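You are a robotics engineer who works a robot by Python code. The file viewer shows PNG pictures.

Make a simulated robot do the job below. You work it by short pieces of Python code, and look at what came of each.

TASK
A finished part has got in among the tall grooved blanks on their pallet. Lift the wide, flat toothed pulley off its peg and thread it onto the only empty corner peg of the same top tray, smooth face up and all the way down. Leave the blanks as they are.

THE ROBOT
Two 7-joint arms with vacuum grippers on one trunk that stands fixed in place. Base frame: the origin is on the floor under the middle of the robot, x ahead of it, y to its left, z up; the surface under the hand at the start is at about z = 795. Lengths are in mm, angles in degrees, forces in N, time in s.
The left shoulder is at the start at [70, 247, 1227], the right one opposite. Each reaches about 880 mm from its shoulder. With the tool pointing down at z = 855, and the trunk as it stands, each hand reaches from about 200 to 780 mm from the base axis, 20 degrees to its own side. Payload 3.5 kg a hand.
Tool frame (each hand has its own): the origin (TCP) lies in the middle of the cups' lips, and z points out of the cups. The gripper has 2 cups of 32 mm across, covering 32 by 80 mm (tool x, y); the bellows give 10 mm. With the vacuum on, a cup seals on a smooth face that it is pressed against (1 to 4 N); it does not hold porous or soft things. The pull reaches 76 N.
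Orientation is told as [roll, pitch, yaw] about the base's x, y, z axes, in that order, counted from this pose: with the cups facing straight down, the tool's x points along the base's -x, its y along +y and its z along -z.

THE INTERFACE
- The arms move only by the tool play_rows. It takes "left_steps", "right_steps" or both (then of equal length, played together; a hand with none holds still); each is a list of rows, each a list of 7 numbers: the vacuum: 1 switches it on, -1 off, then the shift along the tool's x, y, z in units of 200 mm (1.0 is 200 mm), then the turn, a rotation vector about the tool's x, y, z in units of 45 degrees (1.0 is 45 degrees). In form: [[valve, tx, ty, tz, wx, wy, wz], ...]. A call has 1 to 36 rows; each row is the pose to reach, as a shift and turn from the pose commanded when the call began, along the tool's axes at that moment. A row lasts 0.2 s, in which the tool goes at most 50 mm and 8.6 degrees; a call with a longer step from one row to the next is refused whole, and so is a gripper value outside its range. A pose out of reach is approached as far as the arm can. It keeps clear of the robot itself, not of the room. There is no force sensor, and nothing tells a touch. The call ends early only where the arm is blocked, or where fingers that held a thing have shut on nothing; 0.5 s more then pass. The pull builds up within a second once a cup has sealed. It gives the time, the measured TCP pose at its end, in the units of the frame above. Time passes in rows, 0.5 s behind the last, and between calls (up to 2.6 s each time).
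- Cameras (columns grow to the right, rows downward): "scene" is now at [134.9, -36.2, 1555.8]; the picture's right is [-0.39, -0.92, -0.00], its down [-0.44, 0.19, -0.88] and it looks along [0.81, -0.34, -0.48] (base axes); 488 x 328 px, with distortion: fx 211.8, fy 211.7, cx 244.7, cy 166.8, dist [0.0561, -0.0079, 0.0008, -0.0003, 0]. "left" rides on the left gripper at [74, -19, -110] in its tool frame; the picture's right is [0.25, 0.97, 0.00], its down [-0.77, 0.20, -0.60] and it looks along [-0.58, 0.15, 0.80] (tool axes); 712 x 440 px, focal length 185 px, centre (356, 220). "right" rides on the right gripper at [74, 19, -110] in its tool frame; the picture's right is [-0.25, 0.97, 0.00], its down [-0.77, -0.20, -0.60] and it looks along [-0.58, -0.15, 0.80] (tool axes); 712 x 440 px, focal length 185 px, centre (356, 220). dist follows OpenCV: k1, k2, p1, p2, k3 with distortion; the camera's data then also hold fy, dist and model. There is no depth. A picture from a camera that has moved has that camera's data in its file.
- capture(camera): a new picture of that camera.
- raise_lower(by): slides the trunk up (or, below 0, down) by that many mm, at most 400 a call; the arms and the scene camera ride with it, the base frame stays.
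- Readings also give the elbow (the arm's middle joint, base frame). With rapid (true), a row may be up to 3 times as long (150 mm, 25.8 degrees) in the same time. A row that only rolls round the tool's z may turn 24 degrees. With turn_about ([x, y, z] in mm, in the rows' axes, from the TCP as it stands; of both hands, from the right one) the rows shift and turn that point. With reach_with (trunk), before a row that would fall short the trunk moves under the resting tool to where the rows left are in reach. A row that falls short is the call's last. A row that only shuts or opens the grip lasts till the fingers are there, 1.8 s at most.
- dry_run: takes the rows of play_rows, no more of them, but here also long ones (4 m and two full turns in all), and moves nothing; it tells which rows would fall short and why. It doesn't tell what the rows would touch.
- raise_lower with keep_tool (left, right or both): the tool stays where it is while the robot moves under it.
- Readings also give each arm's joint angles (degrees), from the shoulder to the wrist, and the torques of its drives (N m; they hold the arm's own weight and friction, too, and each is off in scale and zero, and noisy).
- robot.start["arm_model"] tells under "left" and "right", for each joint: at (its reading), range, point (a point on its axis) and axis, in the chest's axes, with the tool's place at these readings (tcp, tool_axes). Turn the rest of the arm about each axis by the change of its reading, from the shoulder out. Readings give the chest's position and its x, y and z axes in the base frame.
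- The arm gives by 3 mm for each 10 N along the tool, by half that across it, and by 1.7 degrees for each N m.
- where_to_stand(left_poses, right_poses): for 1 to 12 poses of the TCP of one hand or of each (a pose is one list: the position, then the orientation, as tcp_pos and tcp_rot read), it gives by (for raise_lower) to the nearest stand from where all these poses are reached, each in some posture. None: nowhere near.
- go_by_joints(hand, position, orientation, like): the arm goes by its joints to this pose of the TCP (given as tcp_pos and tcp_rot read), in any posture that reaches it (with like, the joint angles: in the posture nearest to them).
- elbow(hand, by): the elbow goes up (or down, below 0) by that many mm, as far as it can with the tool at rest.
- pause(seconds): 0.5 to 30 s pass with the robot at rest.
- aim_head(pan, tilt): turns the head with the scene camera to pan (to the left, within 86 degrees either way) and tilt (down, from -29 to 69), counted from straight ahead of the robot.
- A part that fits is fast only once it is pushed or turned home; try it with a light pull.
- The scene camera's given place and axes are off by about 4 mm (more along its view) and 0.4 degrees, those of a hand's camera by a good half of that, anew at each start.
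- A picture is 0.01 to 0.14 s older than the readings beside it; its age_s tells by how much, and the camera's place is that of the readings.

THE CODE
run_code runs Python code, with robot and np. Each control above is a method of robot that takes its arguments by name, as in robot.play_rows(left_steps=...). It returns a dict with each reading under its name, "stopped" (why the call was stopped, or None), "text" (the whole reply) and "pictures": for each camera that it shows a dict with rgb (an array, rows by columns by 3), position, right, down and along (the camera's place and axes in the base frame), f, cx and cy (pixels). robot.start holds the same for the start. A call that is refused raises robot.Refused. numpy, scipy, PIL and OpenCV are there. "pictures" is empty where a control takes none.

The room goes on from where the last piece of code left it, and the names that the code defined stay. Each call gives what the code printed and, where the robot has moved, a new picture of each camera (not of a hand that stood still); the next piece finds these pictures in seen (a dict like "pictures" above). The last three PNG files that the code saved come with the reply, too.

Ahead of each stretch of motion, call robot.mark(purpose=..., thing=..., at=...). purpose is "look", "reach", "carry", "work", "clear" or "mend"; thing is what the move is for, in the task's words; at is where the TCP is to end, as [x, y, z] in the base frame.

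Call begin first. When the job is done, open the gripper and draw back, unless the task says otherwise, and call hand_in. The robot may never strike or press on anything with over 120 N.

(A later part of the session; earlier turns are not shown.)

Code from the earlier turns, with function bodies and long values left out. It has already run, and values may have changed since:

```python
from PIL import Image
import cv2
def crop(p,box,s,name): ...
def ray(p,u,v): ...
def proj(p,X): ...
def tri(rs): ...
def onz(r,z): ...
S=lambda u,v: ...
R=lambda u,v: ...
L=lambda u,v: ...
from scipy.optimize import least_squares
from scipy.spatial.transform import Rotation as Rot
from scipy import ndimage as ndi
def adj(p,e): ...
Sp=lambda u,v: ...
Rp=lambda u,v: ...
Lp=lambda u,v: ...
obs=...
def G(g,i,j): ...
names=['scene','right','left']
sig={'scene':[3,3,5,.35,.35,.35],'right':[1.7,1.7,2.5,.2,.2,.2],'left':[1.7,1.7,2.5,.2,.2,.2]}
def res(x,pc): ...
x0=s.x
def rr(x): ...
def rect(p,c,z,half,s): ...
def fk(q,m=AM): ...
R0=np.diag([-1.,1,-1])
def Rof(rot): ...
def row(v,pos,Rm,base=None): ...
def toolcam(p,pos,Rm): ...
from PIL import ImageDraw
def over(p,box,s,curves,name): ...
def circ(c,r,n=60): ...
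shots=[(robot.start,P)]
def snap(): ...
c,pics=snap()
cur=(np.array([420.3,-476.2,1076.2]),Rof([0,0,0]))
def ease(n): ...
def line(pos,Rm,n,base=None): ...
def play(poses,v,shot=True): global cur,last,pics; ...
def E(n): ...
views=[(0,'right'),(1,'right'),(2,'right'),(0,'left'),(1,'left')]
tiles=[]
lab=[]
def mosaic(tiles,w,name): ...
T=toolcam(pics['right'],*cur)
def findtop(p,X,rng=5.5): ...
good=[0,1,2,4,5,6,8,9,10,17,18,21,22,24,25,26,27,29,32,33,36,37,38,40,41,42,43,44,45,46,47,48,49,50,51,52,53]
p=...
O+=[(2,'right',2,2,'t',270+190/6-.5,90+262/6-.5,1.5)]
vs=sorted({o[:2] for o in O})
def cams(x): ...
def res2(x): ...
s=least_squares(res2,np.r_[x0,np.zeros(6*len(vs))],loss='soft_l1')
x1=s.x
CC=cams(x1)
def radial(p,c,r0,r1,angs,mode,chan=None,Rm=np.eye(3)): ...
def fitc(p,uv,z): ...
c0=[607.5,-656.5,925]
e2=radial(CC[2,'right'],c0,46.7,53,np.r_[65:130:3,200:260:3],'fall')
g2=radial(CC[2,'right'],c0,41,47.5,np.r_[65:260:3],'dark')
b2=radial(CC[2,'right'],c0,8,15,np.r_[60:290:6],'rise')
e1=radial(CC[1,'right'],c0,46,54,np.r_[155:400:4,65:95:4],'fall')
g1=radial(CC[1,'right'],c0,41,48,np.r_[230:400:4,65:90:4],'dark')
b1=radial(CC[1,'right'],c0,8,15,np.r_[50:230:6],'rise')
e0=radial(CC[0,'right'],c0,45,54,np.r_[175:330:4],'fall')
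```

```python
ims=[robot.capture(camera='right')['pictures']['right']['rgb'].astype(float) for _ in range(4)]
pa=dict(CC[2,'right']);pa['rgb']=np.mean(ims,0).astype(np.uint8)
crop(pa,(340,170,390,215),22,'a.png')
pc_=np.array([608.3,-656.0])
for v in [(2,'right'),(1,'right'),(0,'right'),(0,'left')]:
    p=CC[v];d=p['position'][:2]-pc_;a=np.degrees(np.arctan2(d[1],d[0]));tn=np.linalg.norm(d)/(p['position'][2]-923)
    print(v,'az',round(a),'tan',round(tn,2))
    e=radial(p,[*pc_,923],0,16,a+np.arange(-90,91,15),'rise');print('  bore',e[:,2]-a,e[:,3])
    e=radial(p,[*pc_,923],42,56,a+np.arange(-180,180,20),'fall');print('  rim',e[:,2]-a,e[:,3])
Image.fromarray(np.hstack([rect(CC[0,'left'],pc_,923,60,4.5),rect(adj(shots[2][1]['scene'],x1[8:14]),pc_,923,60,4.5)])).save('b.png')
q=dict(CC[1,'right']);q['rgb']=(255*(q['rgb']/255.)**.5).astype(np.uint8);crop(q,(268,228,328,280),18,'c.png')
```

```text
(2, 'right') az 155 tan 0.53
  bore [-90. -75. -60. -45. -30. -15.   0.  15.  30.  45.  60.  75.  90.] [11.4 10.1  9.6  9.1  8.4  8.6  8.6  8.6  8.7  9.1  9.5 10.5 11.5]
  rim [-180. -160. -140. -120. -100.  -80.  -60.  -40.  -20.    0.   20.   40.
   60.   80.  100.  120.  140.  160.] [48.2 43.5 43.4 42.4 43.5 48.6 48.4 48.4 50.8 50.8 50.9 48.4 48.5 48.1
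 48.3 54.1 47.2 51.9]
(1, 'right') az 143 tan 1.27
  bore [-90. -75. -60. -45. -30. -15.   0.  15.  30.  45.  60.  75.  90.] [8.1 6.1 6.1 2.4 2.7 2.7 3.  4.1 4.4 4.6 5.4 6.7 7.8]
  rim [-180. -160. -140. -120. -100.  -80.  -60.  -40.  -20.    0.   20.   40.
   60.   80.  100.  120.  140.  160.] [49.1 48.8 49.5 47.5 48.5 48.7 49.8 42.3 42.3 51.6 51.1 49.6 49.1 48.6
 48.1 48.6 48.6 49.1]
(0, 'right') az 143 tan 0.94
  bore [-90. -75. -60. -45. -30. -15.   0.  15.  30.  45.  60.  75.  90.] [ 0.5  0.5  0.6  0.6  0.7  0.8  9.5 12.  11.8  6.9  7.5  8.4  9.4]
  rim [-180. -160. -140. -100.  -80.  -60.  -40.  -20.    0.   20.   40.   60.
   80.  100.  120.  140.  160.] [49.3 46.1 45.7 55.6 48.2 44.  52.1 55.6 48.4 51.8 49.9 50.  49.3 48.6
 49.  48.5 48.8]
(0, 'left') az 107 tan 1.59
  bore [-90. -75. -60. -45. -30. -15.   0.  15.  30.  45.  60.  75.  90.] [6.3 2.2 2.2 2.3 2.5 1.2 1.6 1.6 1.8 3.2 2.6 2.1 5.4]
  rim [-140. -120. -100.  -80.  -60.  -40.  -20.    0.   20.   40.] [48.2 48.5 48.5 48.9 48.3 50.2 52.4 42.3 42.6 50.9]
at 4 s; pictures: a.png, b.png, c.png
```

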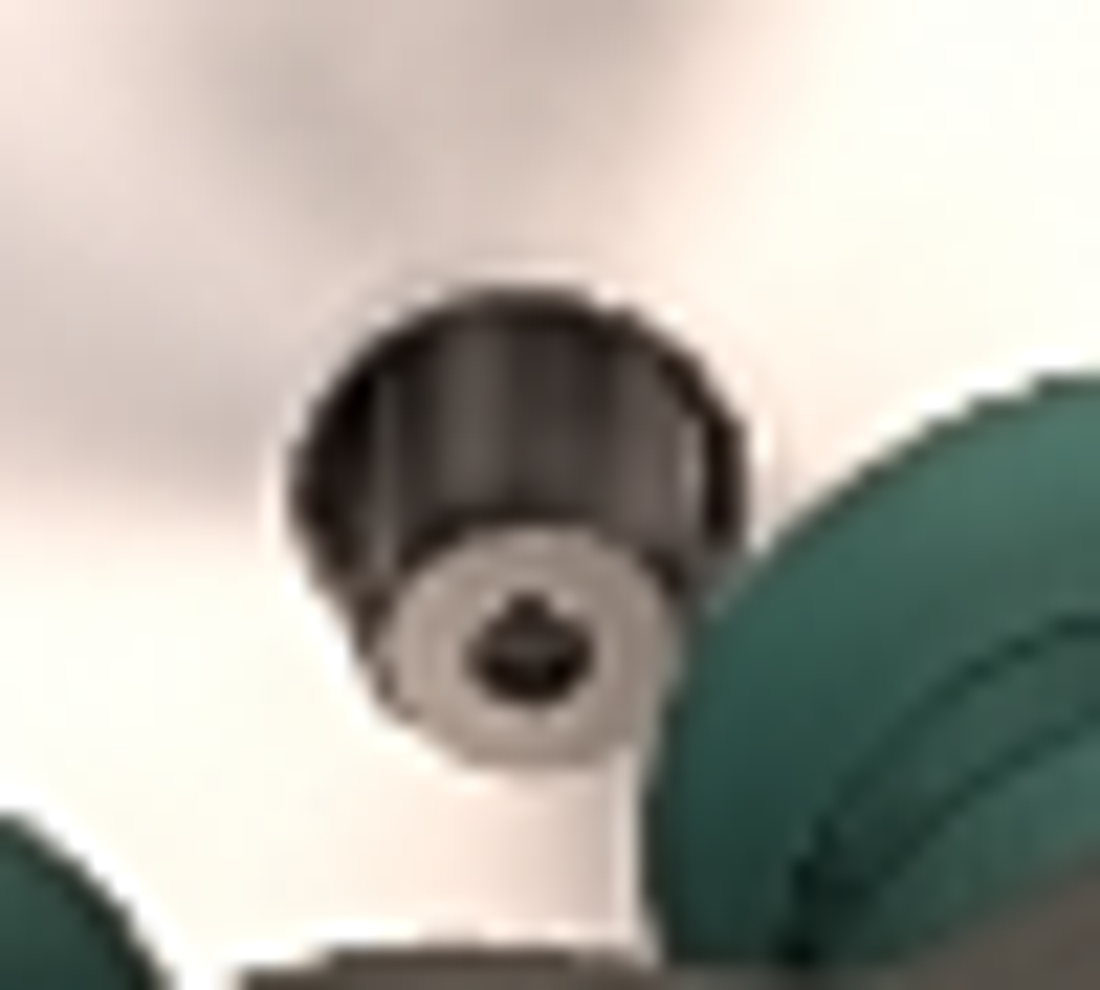

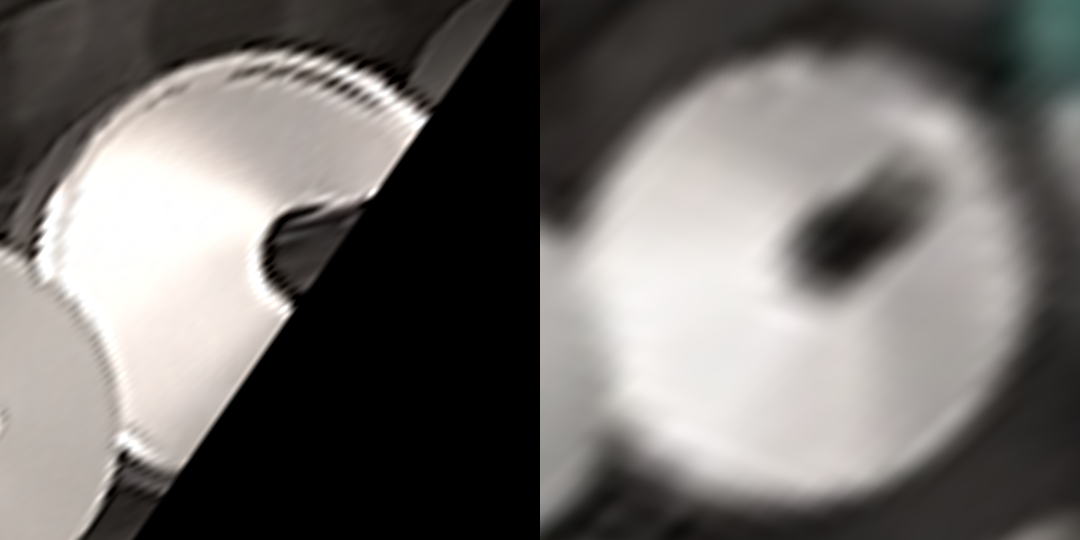

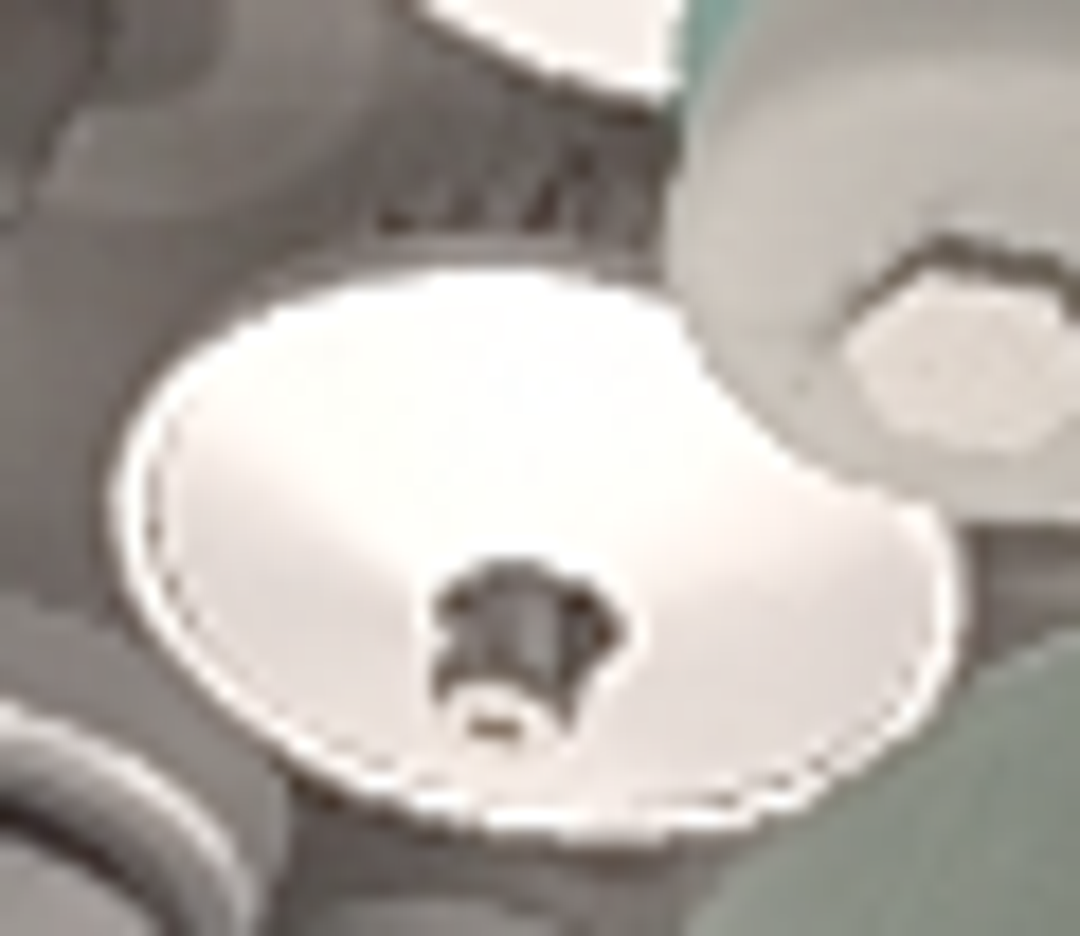

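```python
Ts=[toolcam(shots[k][1]['right'],np.array(shots[k][0]['right_tcp_pos']),Rof(shots[k][0]['right_tcp_rot'])) for k in range(3)]
TN=dict(Ts[2]);TN['position']=np.array([74.,18.6,-109.6])
for k in('right','down','along'):TN[k]=np.mean([t[k] for t in Ts],0)
lum=lambda im:im[...,0]
cup=[]
for k in range(3):
    q=dict(TN);q['rgb']=shots[k][1]['right']['rgb']
    for y,an in((24,np.r_[-95:60:5]),(-24,np.r_[-45:70:5])):
        e=radial(q,[0,y,0],13.5,19,an,'fall',chan=lambda im:(im[...,1]-im[...,0]))
        e=radial(q,[0,y,0],14,19,an,'abs');e=e[e[:,4]>3]
        print(k,y,*fitc(q,e,0));cup+=[(y,u,v) for u,v in e[:,:2]]
bolts=[(-24,270+312/6-.5,90+945/6-.5),(24,270+780/6-.5,90+855/6-.5),(-24,295+215/8-.5,175+585/8-.5),(24,295+839/8-.5,175+462/8-.5)]
cupA=np.array(cup)
def cupres(e):
    q=adj(TN,e);d=((cupA[:,1:2]-q['cx'])*q['right']+(cupA[:,2:3]-q['cy'])*q['down'])/q['f']+q['along']
    X=q['position']+d*((-.3-q['position'][2])/d[:,2:3])
    r=list((np.hypot(X[:,0],X[:,1]-cupA[:,0])-16)/1.0)
    for y,u,v in bolts:
        o,d=ray(q,u,v);r.append(((o-d*o[0]/d[0])[1]-y)/.3)
    return np.array(r)
s=least_squares(lambda x:np.r_[res2(x),cupres(x[14:20])],x1,loss='soft_l1');x2=s.x
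print(s.cost,x2[:8],x2[8:].reshape(-1,6),G(x2,6,0));print(np.sqrt(np.diag(np.linalg.inv(s.jac.T@s.jac)))[:26]);print(cupres(x2[14:20])[-4:],np.std(cupres(x2[14:20])[:-4]))
CC=cams(x2);TM=adj(TN,x2[14:20])
def tcp_from(p):
    Mw=np.stack([p['right'],p['down'],p['along']],1);Mt=np.stack([TM['right'],TM['down'],TM['along']],1)
    Rm=Mw@Mt.T;return p['position']-Rm@TM['position'],Rot.from_matrix(Rm@R0).as_euler('xyz',degrees=True)
for k in range(3):print(tcp_from(CC[k,'right']))
print(fitc(CC[2,'right'],e2,x2[6]-21.3))
```

```text
0 24 [-1.87 25.26 16.88] 0.23143278832410807 28
0 -24 [ -1.71 -23.79  16.52] 0.09245846664327573 23
1 24 [-1.75 25.12 16.54] 0.09291303511523807 24
1 -24 [ -2.43 -23.93  17.05] 0.0828370154783471 23
2 24 [-2.08 25.05 16.89] 0.15953386356995658 30
2 -24 [ -2.21 -23.98  16.84] 0.06104522520280753 23
48.58080656257327 [ 608.67 -656.7    21.8    83.11  118.41  948.41  944.6   895.9 ] [[-1.14 -0.79  2.46 -0.07 -0.34 -0.48]
 [-1.04 -1.01  1.37 -0.08  0.05  0.18]
 [-0.42  1.25 -2.94 -0.3  -0.18  0.05]
 [ 0.17  0.09  0.16 -0.01  0.02 -0.  ]
 [ 0.25  0.21  0.11 -0.01  0.03 -0.  ]
 [-0.02 -0.01  0.01 -0.   -0.   -0.  ]
 [-0.2  -0.04 -0.23  0.   -0.03  0.  ]
 [-0.4   0.01 -0.47  0.   -0.03  0.01]
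 [ 0.04 -0.41  0.28  0.    0.   -0.01]] [ 752.24 -344.23]
[0.71 0.57 0.11 0.18 0.26 2.06 0.89 1.67 2.7  2.52 2.39 0.16 0.17 0.21
 0.21 0.22 0.69 0.07 0.08 0.09 1.12 1.45 1.53 0.16 0.12 0.12]
[ 0.51  0.34  0.51 -0.02] 0.776255038407288
(array([ 420.19, -476.54, 1164.93]), array([-0.05,  0.1 , -0.03]))
(array([ 419.49, -476.86, 1075.59]), array([-0.13,  0.03,  0.01]))
(array([ 587.17, -651.36,  998.98]), array([ -0.12,   0.07, -14.98]))
(array([ 608.84, -656.75,   48.55]), np.float64(0.09822207225943558), 42)
at 4 s; pictures: none, as the robot has not moved
```

```python
RY=Rof([0,0,-15])
robot.mark(purpose="reach",thing="wide, flat toothed pulley",at=[594.1,-651.4,926.5])
n=9;ss=ease(n);sx=np.r_[ease(5),np.ones(n-5)]
poses=[(np.array([587+7.1*a,-650-1.4*a,1000-73.5*b]),RY) for a,b in zip(sx,ss)]
play(poses,-1)
print(last['text'])
over({**TM,'rgb':pics['right']['rgb']},(270,130,450,290),6,[(circ([0,y,0],16),'red') for y in(-24,24)]+[(circ([-15,0,2.2],48.55,120),'blue')],'a.png')
crop(pics['scene'],(305,160,385,240),12,'b.png')
```

```text
stopped None cmd [ 594.1 -651.4  926.5] {'time': 6.5, 'right_tcp_pos': [594.1, -651.6, 927.0], 'right_tcp_rot': [-0.1, -0.1, -15.0], 'right_joint angles': [112.5, 34.6, -23.8, 42.0, -23.7, -64.6, -3.4], 'right_joint torques': [22.31, -6.08, -0.77, -6.98, 0.06, 0.09, 0.06], 'right_elbow': [346.7, -458.1, 1220.2], "right joints allow a turn about the tool's z of": [240.0, -200.0], 'chest position': [-1.7, -0.5, 1136.4]}
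time: 6.5
left_tcp_pos: [496.9, -42.0, 1112.4]
left_tcp_rot: [0.0, 0.0, -0.1]
left_joint angles: [142.1, -7.6, 55.7, 82.4, 54.2, -56.4, 2.2]
left_joint torques: [22.07, 4.94, 3.74, -7.13, -0.05, -0.07, 0.02]
left_elbow: [300.7, 175.6, 1404.2]
right_tcp_pos: [594.1, -651.6, 927.0]
right_tcp_rot: [-0.1, -0.1, -15.0]
right_joint angles: [112.5, 34.6, -23.8, 42.0, -23.7, -64.6, -3.4]
right_joint torques: [22.31, -6.08, -0.77, -6.98, 0.06, 0.09, 0.06]
right_elbow: [346.7, -458.1, 1220.2]
right joints allow a turn about the tool's z of: [240.0, -200.0]
trunk travel left (down, up): [-633.0, 207.0]
chest position: [-1.7, -0.5, 1136.4]
chest axes: [[1.0, -0.0001, 0.0002], [0.0001, 1.0, 0.0], [-0.0002, 0.0, 1.0]]
head pan, tilt: [-23.0, 28.7]
at 6 s; pictures: scene, right, a.png, b.png
```

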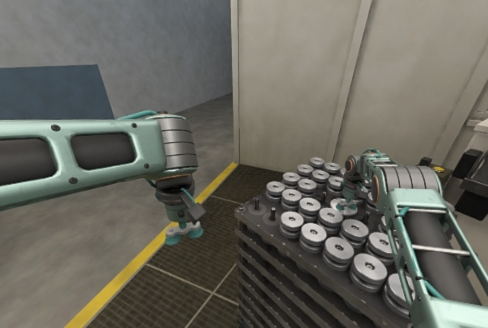

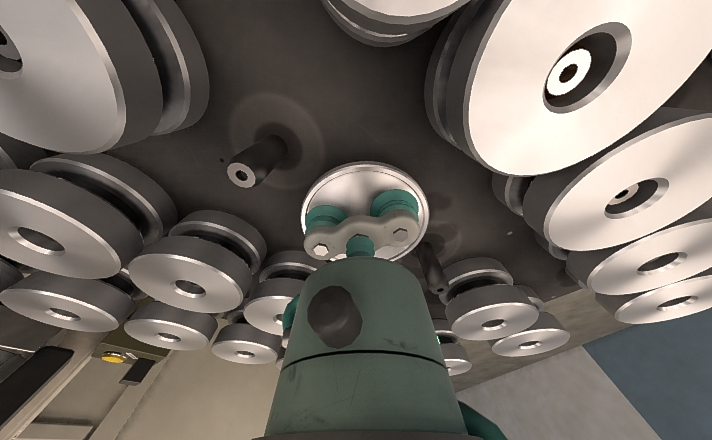

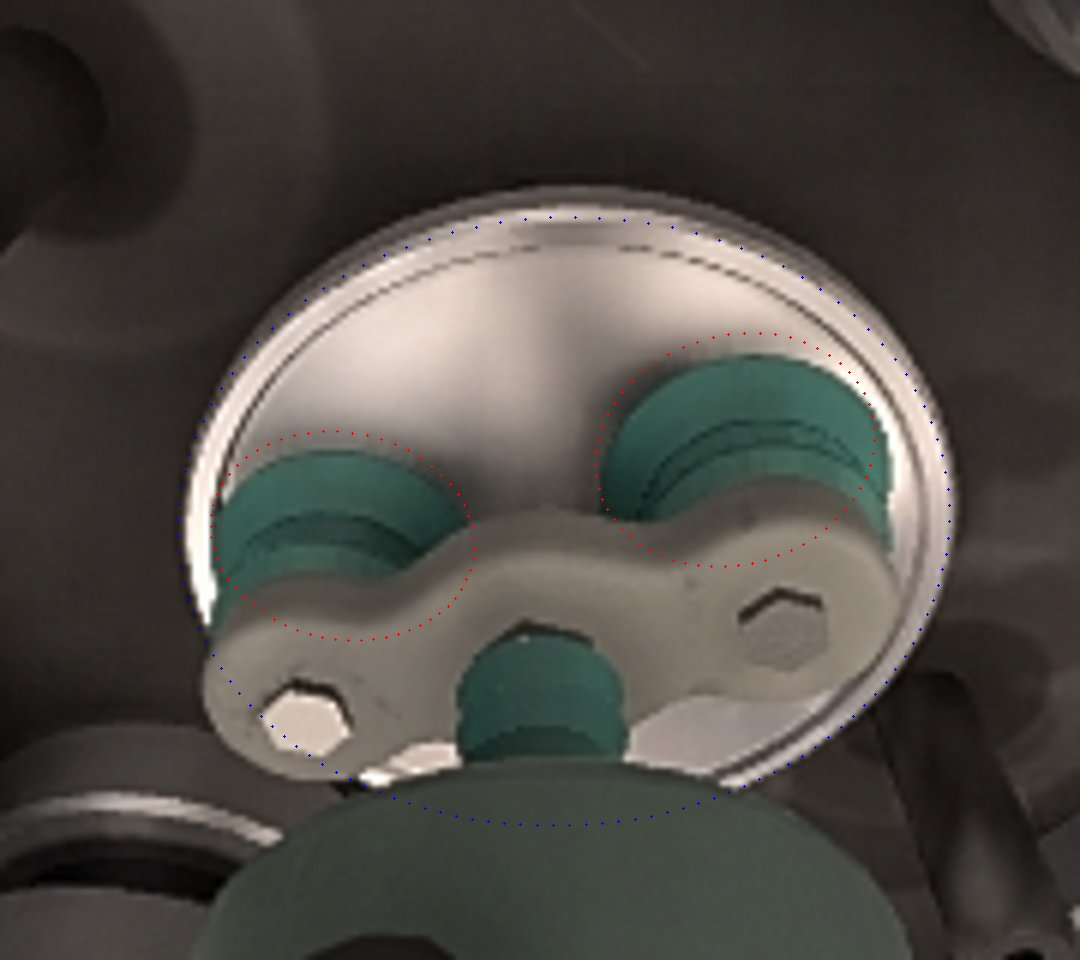

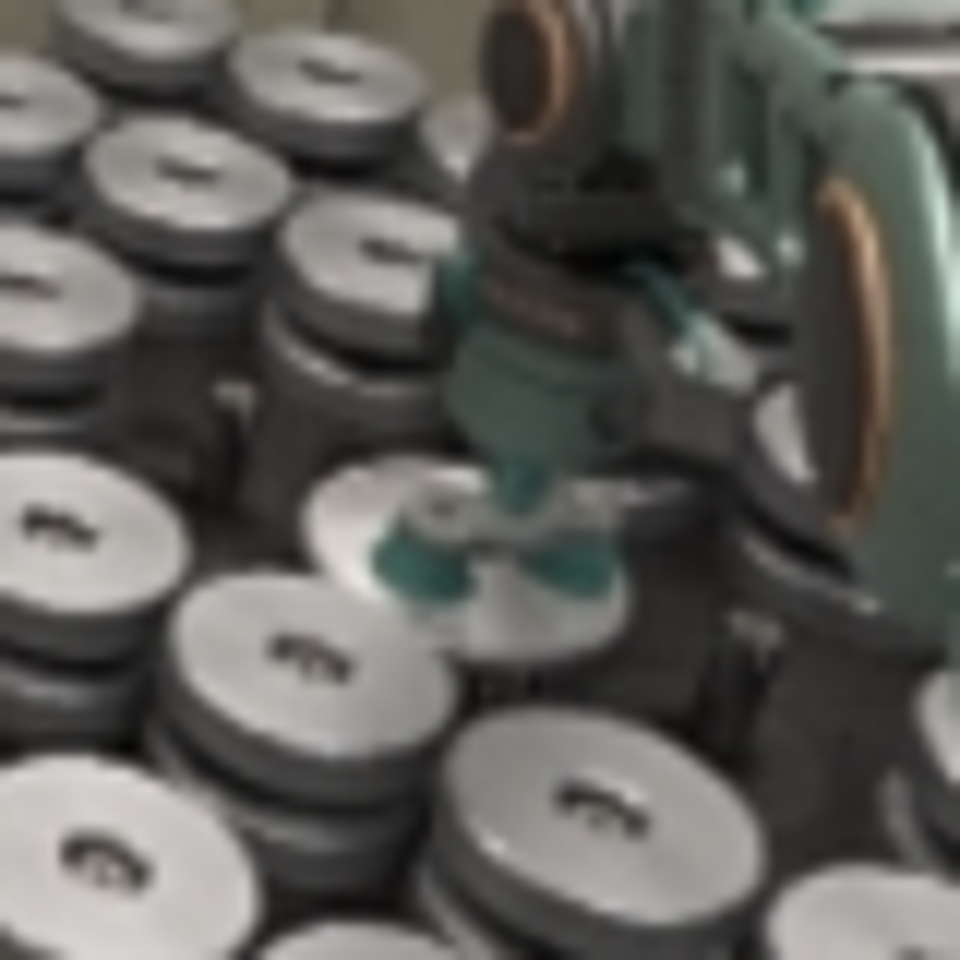

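```python
play([cur]*3,1)
over({**TM,'rgb':pics['right']['rgb']},(270,130,450,290),6,[(circ([0,y,0],16),'red') for y in(-24,24)]+[(circ([-15,0,2.2],48.55,120),'blue')],'a.png')
```

```text
stopped None cmd [ 594.1 -651.4  926.5] {'time': 7.6, 'right_tcp_pos': [594.0, -651.6, 926.8], 'right_tcp_rot': [0.0, -0.3, -15.0], 'right_joint angles': [112.6, 34.6, -23.9, 42.1, -23.8, -64.5, -3.4], 'right_joint torques': [22.17, -6.07, -1.22, -6.79, 0.01, 0.0, 0.08], 'right_elbow': [346.7, -458.1, 1220.2], "right joints allow a turn about the tool's z of": [240.0, -200.0], 'chest position': [-1.6, -0.5, 1136.4]}
at 8 s; pictures: scene, right, a.png
```

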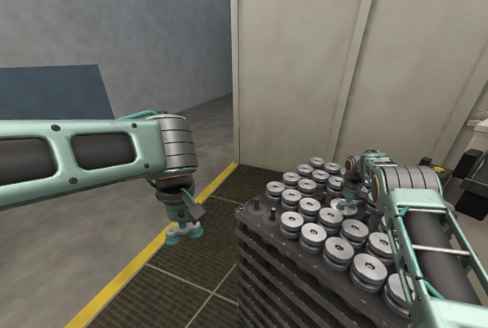

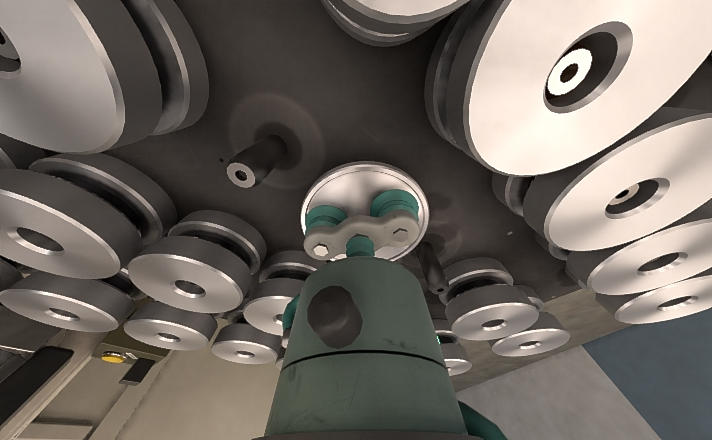

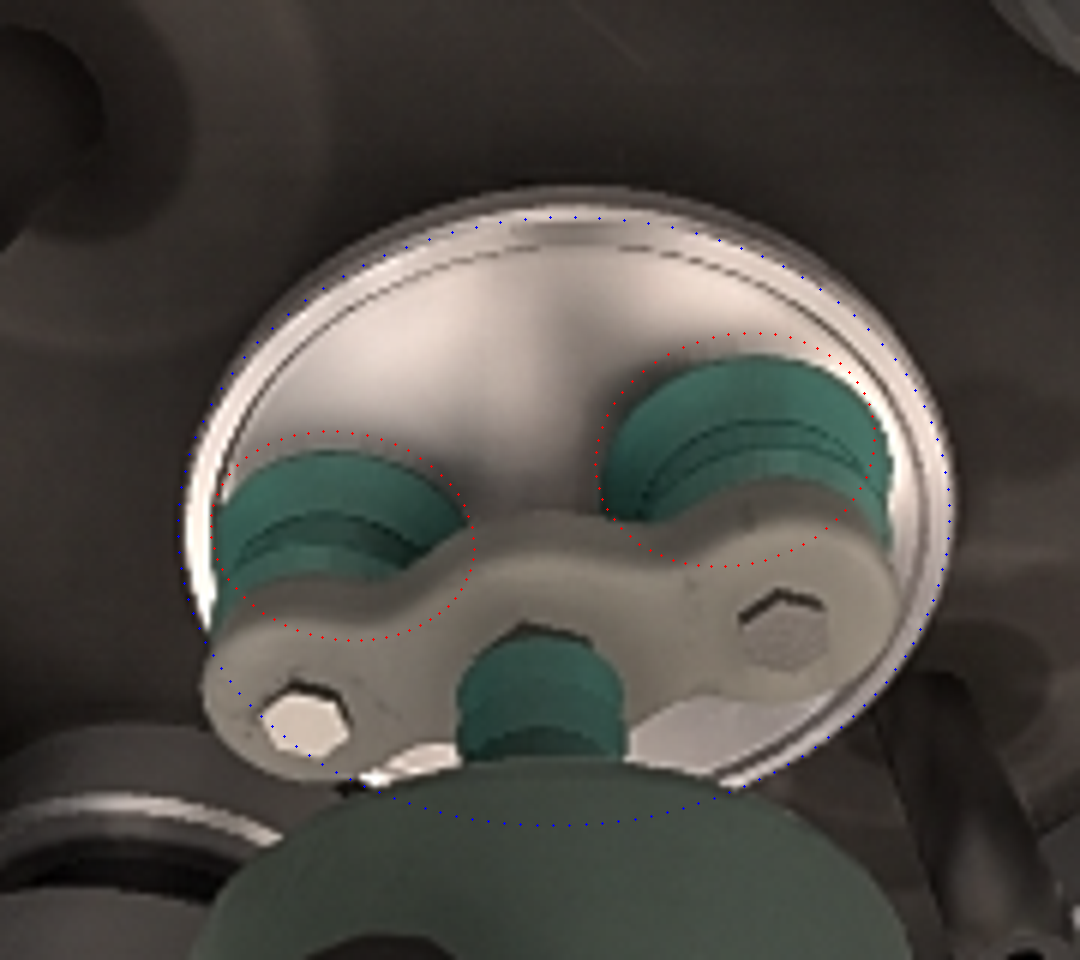

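```python
robot.mark(purpose="carry",thing="wide, flat toothed pulley",at=[594.1,-651.4,1008])
play(line([594.1,-651.4,1008],RY,10),1)
over({**TM,'rgb':pics['right']['rgb']},(270,130,450,290),6,[(circ([0,y,0],16),'red') for y in(-24,24)]+[(circ([-15,0,2.2],48.55,120),'blue')],'a.png')
crop(pics['scene'],(305,150,385,230),12,'b.png')
```

```text
stopped None cmd [ 594.1 -651.4 1008. ] {'time': 9.9, 'right_tcp_pos': [595.6, -650.2, 1007.8], 'right_tcp_rot': [0.0, -0.3, -15.0], 'right_joint angles': [120.3, 33.8, -25.3, 40.5, -23.1, -72.9, -3.7], 'right_joint torques': [22.51, -7.97, -0.33, -7.79, 0.06, -0.17, 0.04], 'right_elbow': [333.4, -456.7, 1260.0], "right joints allow a turn about the tool's z of": [240.0, -190.0], 'chest position': [-0.9, -0.5, 1137.7]}
at 10 s; pictures: scene, right, a.png, b.png
```

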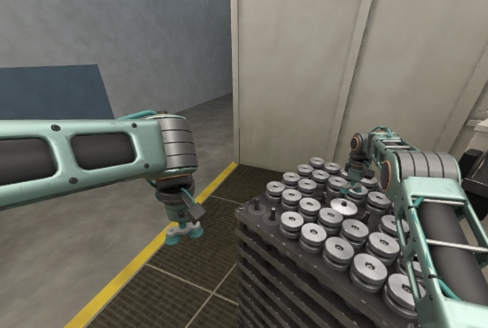

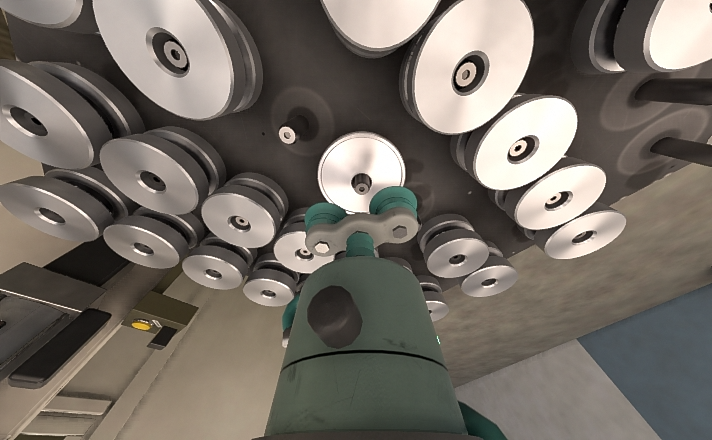

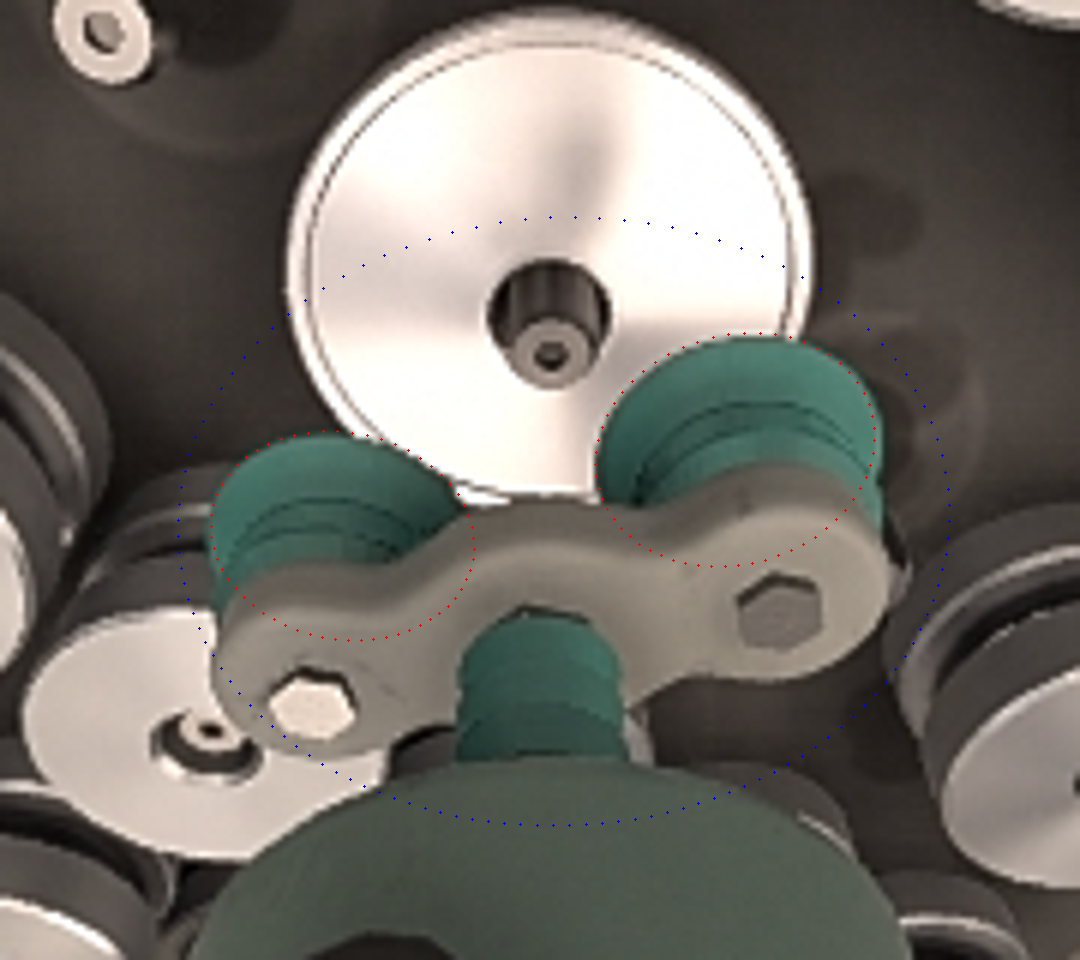

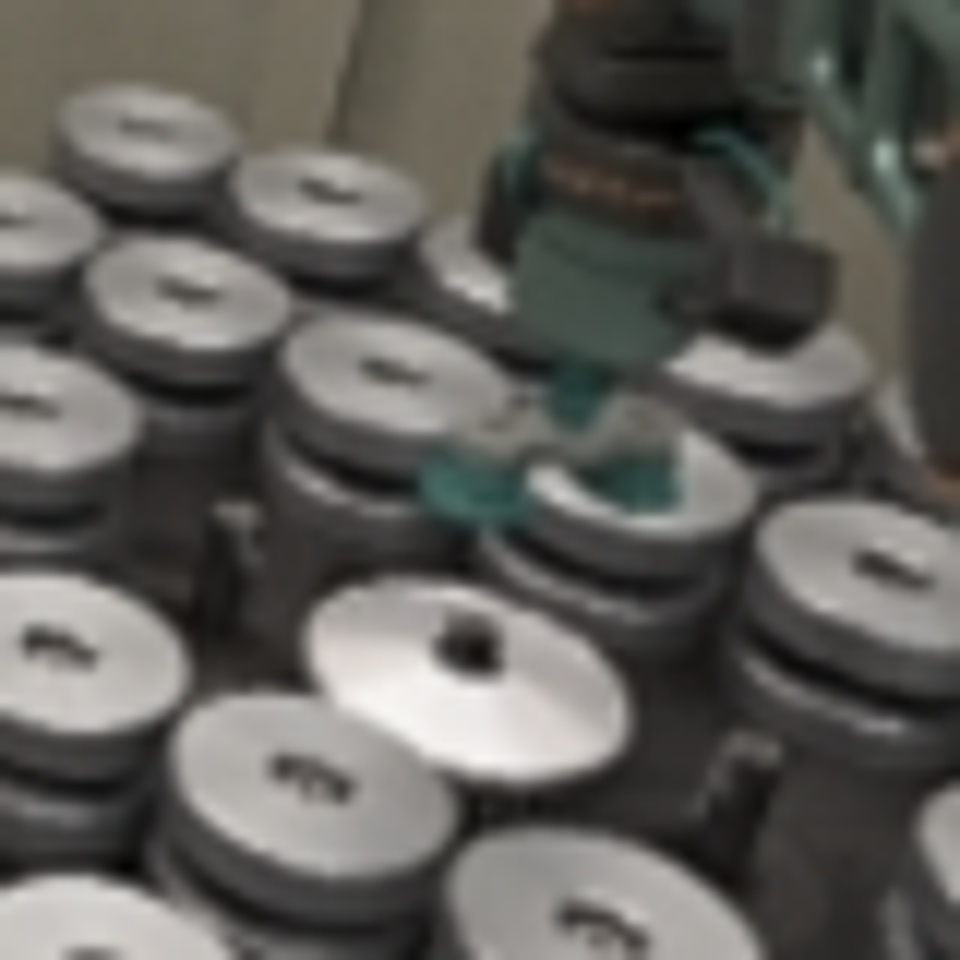

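```python
def campose(k,sg=.25):
    p0=shots[k][1]['right'];p=adj(p0,x2[14:20]);ob=[]
    for i in range(7):
        for j in range(5):
            X=np.r_[G(x2,i,j),x2[6]];u,v=proj(p,X)[0];d=X-p['position'];steep=np.hypot(*d[:2])/-d[2]
            emp=(i,j) in[(5,0),(6,0),(2,2),(3,2),(4,2)]
            if d@p['along']>0 and 8<u<704 and 8<v<432 and (emp or steep<1.6):
                Y,sc=findtop(p,X,3.5)
                if sc>.82 and np.linalg.norm(Y-X)<3.2: ob.append((X,proj(p,Y)[0],(i,j)))
    f=lambda e:np.r_[np.concatenate([(proj(adj(p0,x2[14:20]+e),X)[0]-uv)/sg for X,uv,_ in ob]),e/[.6,.6,.6,.06,.06,.06]]
    s=least_squares(f,np.zeros(6),loss='soft_l1');q=adj(p0,x2[14:20]+s.x)
    print(k,[o[2] for o in ob],s.x,s.fun[:-6]*sg,tcp_from(q));return q
for k in(3,4,5):CC[k,'right']=campose(k)
c0=[608.8,-656.7,923.3]
p=CC[5,'right']
e5=radial(p,c0,46.7,53,np.r_[50:130:3,200:290:3],'fall');g5=radial(p,c0,42,47.5,np.r_[50:290:3,325:350:3],'dark');b5=radial(p,c0,7,15,np.r_[60:255:6],'rise')
for z in(921.5,923.3,929):print(z,fitc(p,e5,z),fitc(p,g5,z),fitc(p,b5,z))
p=CC[3,'right']
g3=radial(p,c0,42,47.5,np.r_[20:50:3,70:245:3],'dark');e3=radial(p,c0,46.7,52,np.r_[20:270:3],'fall')
for z in(921.5,923.3,925):print(z,fitc(p,e3,z),fitc(p,g3,z))
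Image.fromarray(np.hstack([rect(CC[v,'right'],c0,923.3,56,5) for v in(3,5)])).save('a.png')
box=(295,175,430,275)
crop(shots[4][1]['right'],box,8,'b.png');crop(shots[5][1]['right'],box,8,'c.png')
```

```text
3 [(2, 2), (3, 1), (4, 2)] [-1.72  0.17  0.99 -0.01  0.   -0.08] [ 0.05  0.22 -0.06 -0.13 -0.03  0.01] (array([ 593.69, -653.42,  925.66]), array([ -0.08,  -0.01, -14.9 ]))
4 [(2, 2), (3, 1), (4, 2)] [-1.8   0.25  1.16 -0.01 -0.01 -0.03] [-0.    0.08 -0.05 -0.03  0.03 -0.01] (array([ 593.79, -653.6 ,  925.43]), array([ -0.05,  -0.07, -14.95]))
5 [(1, 2), (1, 3), (2, 2), (2, 3), (3, 1), (3, 2), (4, 1), (5, 1)] [ 0.74 -0.08  0.08  0.01  0.    0.01] [-0.01 -0.26  0.19  0.12 -0.05 -0.01  0.09  0.18  0.09 -0.1   0.01  0.02
 -0.13  0.07 -0.08  0.07] (array([ 594.83, -653.27, 1006.73]), array([ -0.13,  -0.08, -14.93]))
921.5 (array([ 609.36, -657.13,   48.91]), np.float64(0.12466408902440662), 57) (array([ 608.97, -656.87,   45.22]), np.float64(0.11421123130604727), 88) (array([ 612.14, -658.45,   11.75]), np.float64(0.1250189375238726), 33)
923.3 (array([ 608.59, -656.76,   48.45]), np.float64(0.12380388337480497), 57) (array([ 608.22, -656.5 ,   44.8 ]), np.float64(0.11311509063590108), 88) (array([ 611.35, -658.06,   11.64]), np.float64(0.12387968507647251), 33)
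929 (array([ 606.18, -655.57,   47.01]), np.float64(0.12107882505596024), 57) (array([ 605.81, -655.32,   43.46]), np.float64(0.11001261642637772), 88) (array([ 608.85, -656.84,   11.3 ]), np.float64(0.120267083364336), 33)
921.5 (array([ 609.77, -657.29,   49.09]), np.float64(0.2063569828110694), 84) (array([ 609.19, -656.98,   45.44]), np.float64(0.07008706109949969), 69)
923.3 (array([ 608.43, -656.64,   48.31]), np.float64(0.205590762395925), 84) (array([ 607.86, -656.34,   44.71]), np.float64(0.06905034403879284), 69)
925 (array([ 607.16, -656.03,   47.56]), np.float64(0.20396935266092697), 84) (array([ 606.61, -655.74,   44.02]), np.float64(0.06806750140633966), 69)
at 10 s; pictures: a.png, b.png, c.png
```

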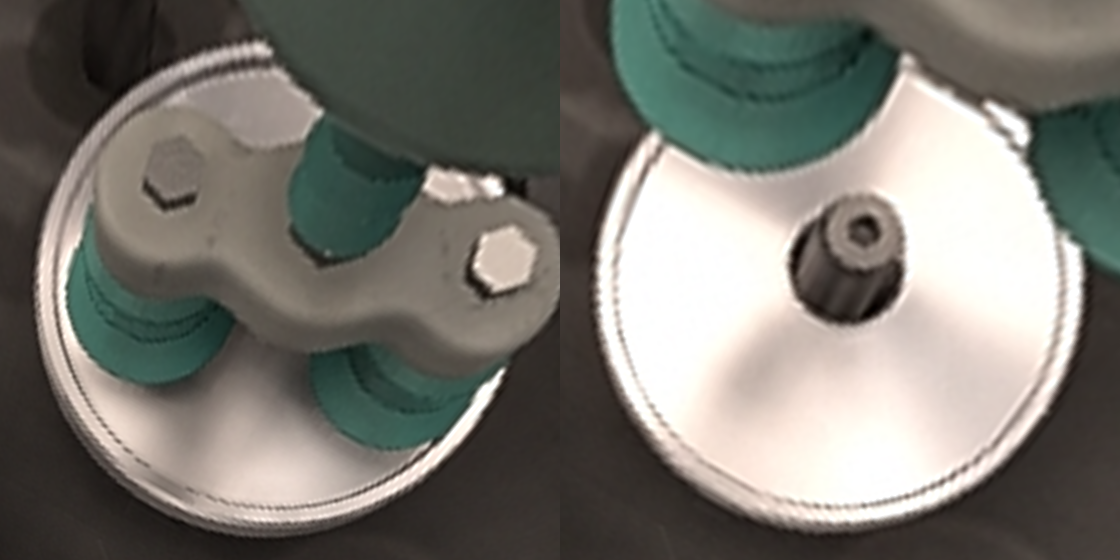

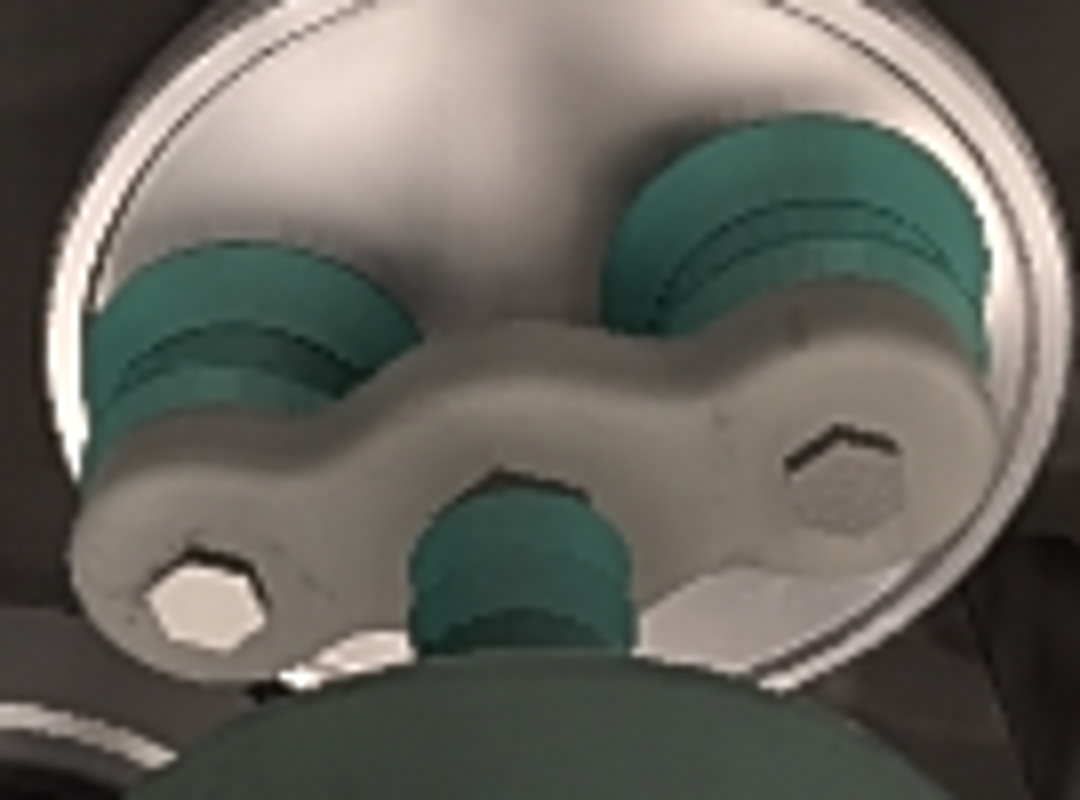

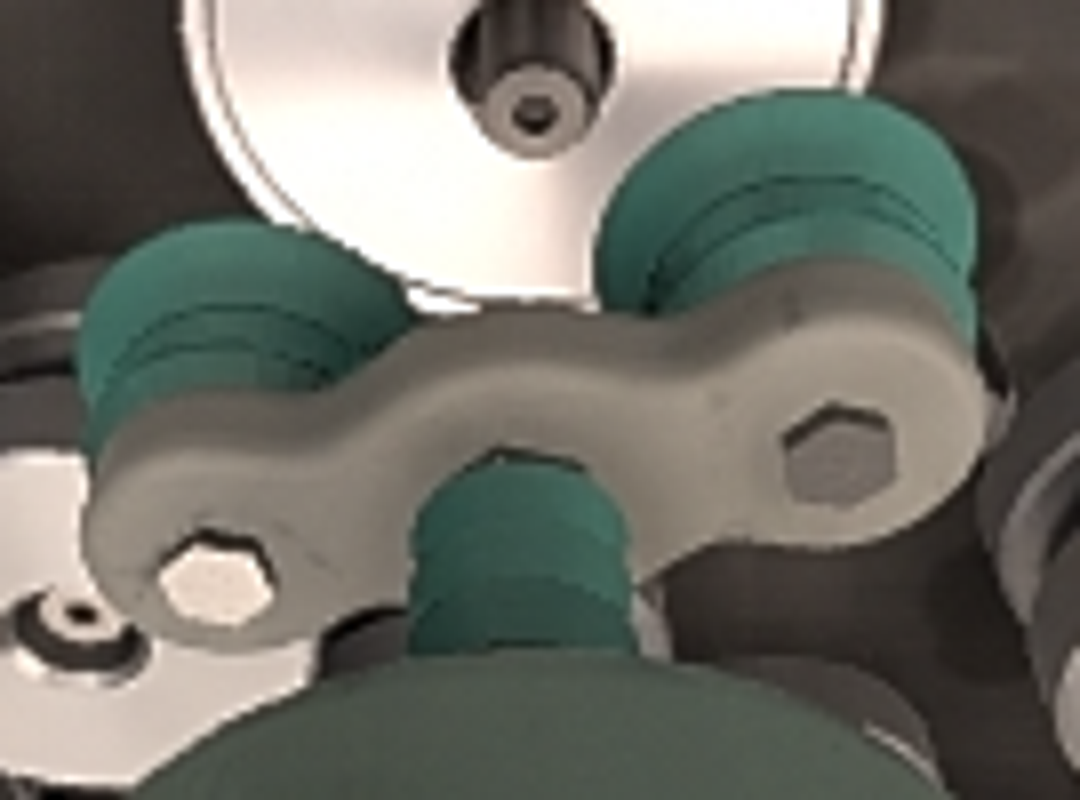

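```python
def track(a,b,u,v,h=7):
    A=cv2.resize(a.astype(np.float32),None,fx=8,fy=8,interpolation=cv2.INTER_CUBIC);B=cv2.resize(b.astype(np.float32),None,fx=8,fy=8,interpolation=cv2.INTER_CUBIC)
    U,V=int((u+.5)*8),int((v+.5)*8);H=h*8
    m=cv2.matchTemplate(B[V-H-60:V+H+90,U-H-60:U+H+60],A[V-H:V+H,U-H:U+H],cv2.TM_CCOEFF_NORMED);y,x=np.unravel_index(m.argmax(),m.shape)
    return np.array([x-60,y-60])/8,m.max()
for X in([0,-24,-27],[0,24,-27],[8,0,-26]):
    uv=proj(TM,np.array(X,float))[0];d,sc=track(shots[5][1]['right']['rgb'],shots[4][1]['right']['rgb'],*uv,9)
    print(X,uv,d,sc,'per mm',proj(TM,np.array(X,float)-[0,0,1])[0]-uv)
for k,zs in((5,[0]),(3,[-3,-3.5,-4,-4.5]),(4,[-3,-3.5,-4,-4.5])):
    q={**TM,'rgb':shots[k][1]['right']['rgb']}
    for y,an in((24,np.r_[-80:70:4]),(-24,np.r_[-45:70:4])):
        e=radial(q,[0,y,zs[-1]],13.5,18.5,an,'rise',chan=lum)
        for z in zs:print(k,y,z,*fitc(q,e,z))
for k in range(6):print(shots[k][0]['right_joint torques'],np.round(fk(shots[k][0]['right_joint angles'])[0]+[0,0,shots[k][0]['chest position'][2]],1),shots[k][1]['right']['position'])
q=dict(CC[4,'right']);q['rgb']=(255*(q['rgb']/255.)**.8).astype(np.uint8);crop(q,(345,155,440,235),12,'a.png')
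```

```text
[0, -24, -27] [321.37 246.57] [-1.12  2.38] 0.9519188 per mm [-0.24  1.17]
[0, 24, -27] [399.16 231.47] [0.75 2.75] 0.8668514 per mm [0.33 1.14]
[8, 0, -26] [355.54 228.28] [-0.12  3.  ] 0.95876205 per mm [0.   1.12]
5 24 0 [-1.74 24.72 17.43] 0.10769363426285494 38
5 -24 0 [ -2.19 -24.76  17.77] 0.859591621361897 29
3 24 -3 [-0.4  23.89 15.77] 0.15984044344356452 38
3 24 -3.5 [-0.05 23.86 15.7 ] 0.15903165247031303 38
3 24 -4 [ 0.31 23.83 15.62] 0.1582226710309378 38
3 24 -4.5 [ 0.66 23.8  15.55] 0.15741387127111128 38
3 -24 -3 [ -2.19 -24.17  17.66] 0.11691928982431321 28
3 -24 -3.5 [ -1.83 -23.97  17.57] 0.11614068971241132 28
3 -24 -4 [ -1.47 -23.77  17.49] 0.11536325859938046 28
3 -24 -4.5 [ -1.1  -23.58  17.41] 0.1145864999112991 28
4 24 -3 [-0.49 23.85 15.82] 0.15438001934712187 38
4 24 -3.5 [-0.13 23.82 15.74] 0.15375691624128773 38
4 24 -4 [ 0.22 23.79 15.67] 0.15313346083131663 38
4 24 -4.5 [ 0.58 23.76 15.59] 0.1525095596221897 38
4 -24 -3 [ -2.53 -24.43  17.94] 0.14665018522436668 28
4 -24 -3.5 [ -2.16 -24.23  17.86] 0.14602260166257608 28
4 -24 -4 [ -1.8  -24.03  17.78] 0.14539495566519456 28
4 -24 -4.5 [ -1.43 -23.83  17.69] 0.14476705063216322 28
[15.57, -5.18, -4.61, -5.93, -0.03, -0.06, 0.08] [ 420.4 -475.2 1165.3] [ 346.1 -458.  1274.6]
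[14.84, -4.78, -4.09, -5.73, 0.09, -0.01, 0.01] [ 419.9 -476.  1075.7] [ 345.9 -457.7 1184.8]
[22.98, -9.15, -1.37, -7.09, -0.1, -0.05, 0.02] [ 587.3 -649.2  998.8] [ 520.8 -614.2 1109.1]
[22.31, -6.08, -0.77, -6.98, 0.06, 0.09, 0.06] [ 593.7 -651.7  925.1] [ 527.2 -614.4 1035.9]
[22.17, -6.07, -1.22, -6.79, 0.01, 0.0, 0.08] [ 593.5 -651.9  925.5] [ 527.1 -614.4 1035.7]
[22.51, -7.97, -0.33, -7.79, 0.06, -0.17, 0.04] [ 595.  -650.9 1008.7] [ 527.7 -616.6 1116.3]
at 10 s; pictures: a.png
```

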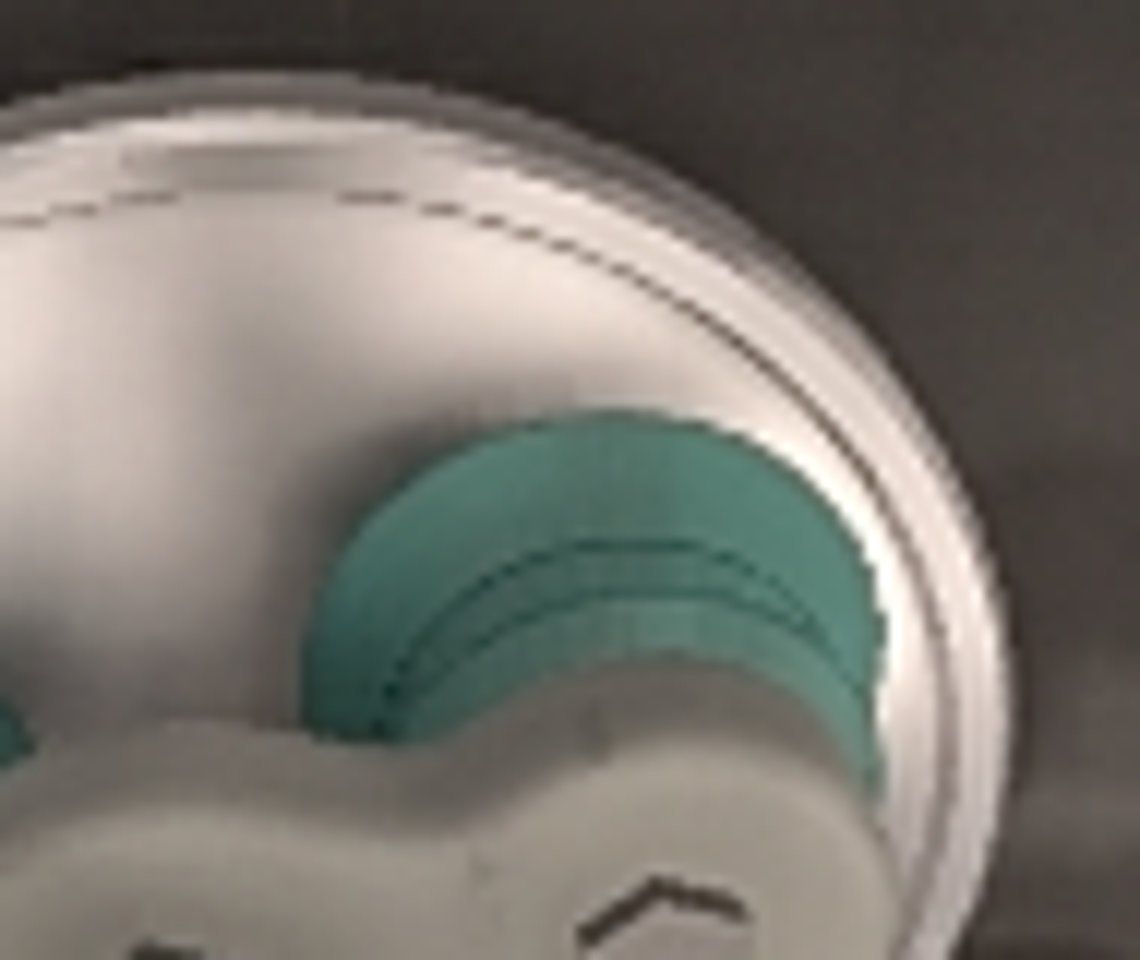

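```python
robot.mark(purpose="mend",thing="wide, flat toothed pulley",at=[594.3,-650.9,918.5])
play(line([594.3,-650.9,918.5],RY,10)+[(np.array([594.3,-650.9,918.5]),RY)]*3,1)
over({**TM,'rgb':pics['right']['rgb']},(270,130,450,290),6,[(circ([0,y,-10],16),'red') for y in(-24,24)]+[(np.array([[0,-24,-37],[0,24,-37.]]),'blue')],'a.png')
crop(pics['scene'],(315,175,375,230),16,'b.png')
crop(pics['right'],box,8,'c.png')
```

```text
stopped None cmd [ 594.3 -650.9  918.5] {'time': 12.6, 'right_tcp_pos': [593.4, -650.8, 920.0], 'right_tcp_rot': [0.0, -0.4, -15.0], 'right_joint angles': [112.1, 34.6, -23.3, 42.5, -22.7, -63.7, -4.3], 'right_joint torques': [20.72, -6.13, -1.41, -5.77, 0.0, 0.22, 0.06], 'right_elbow': [343.5, -460.8, 1217.8], "right joints allow a turn about the tool's z of": [240.0, -200.0], 'chest position': [-0.7, 0.1, 1137.2]}
at 13 s; pictures: scene, right, a.png, b.png, c.png
```

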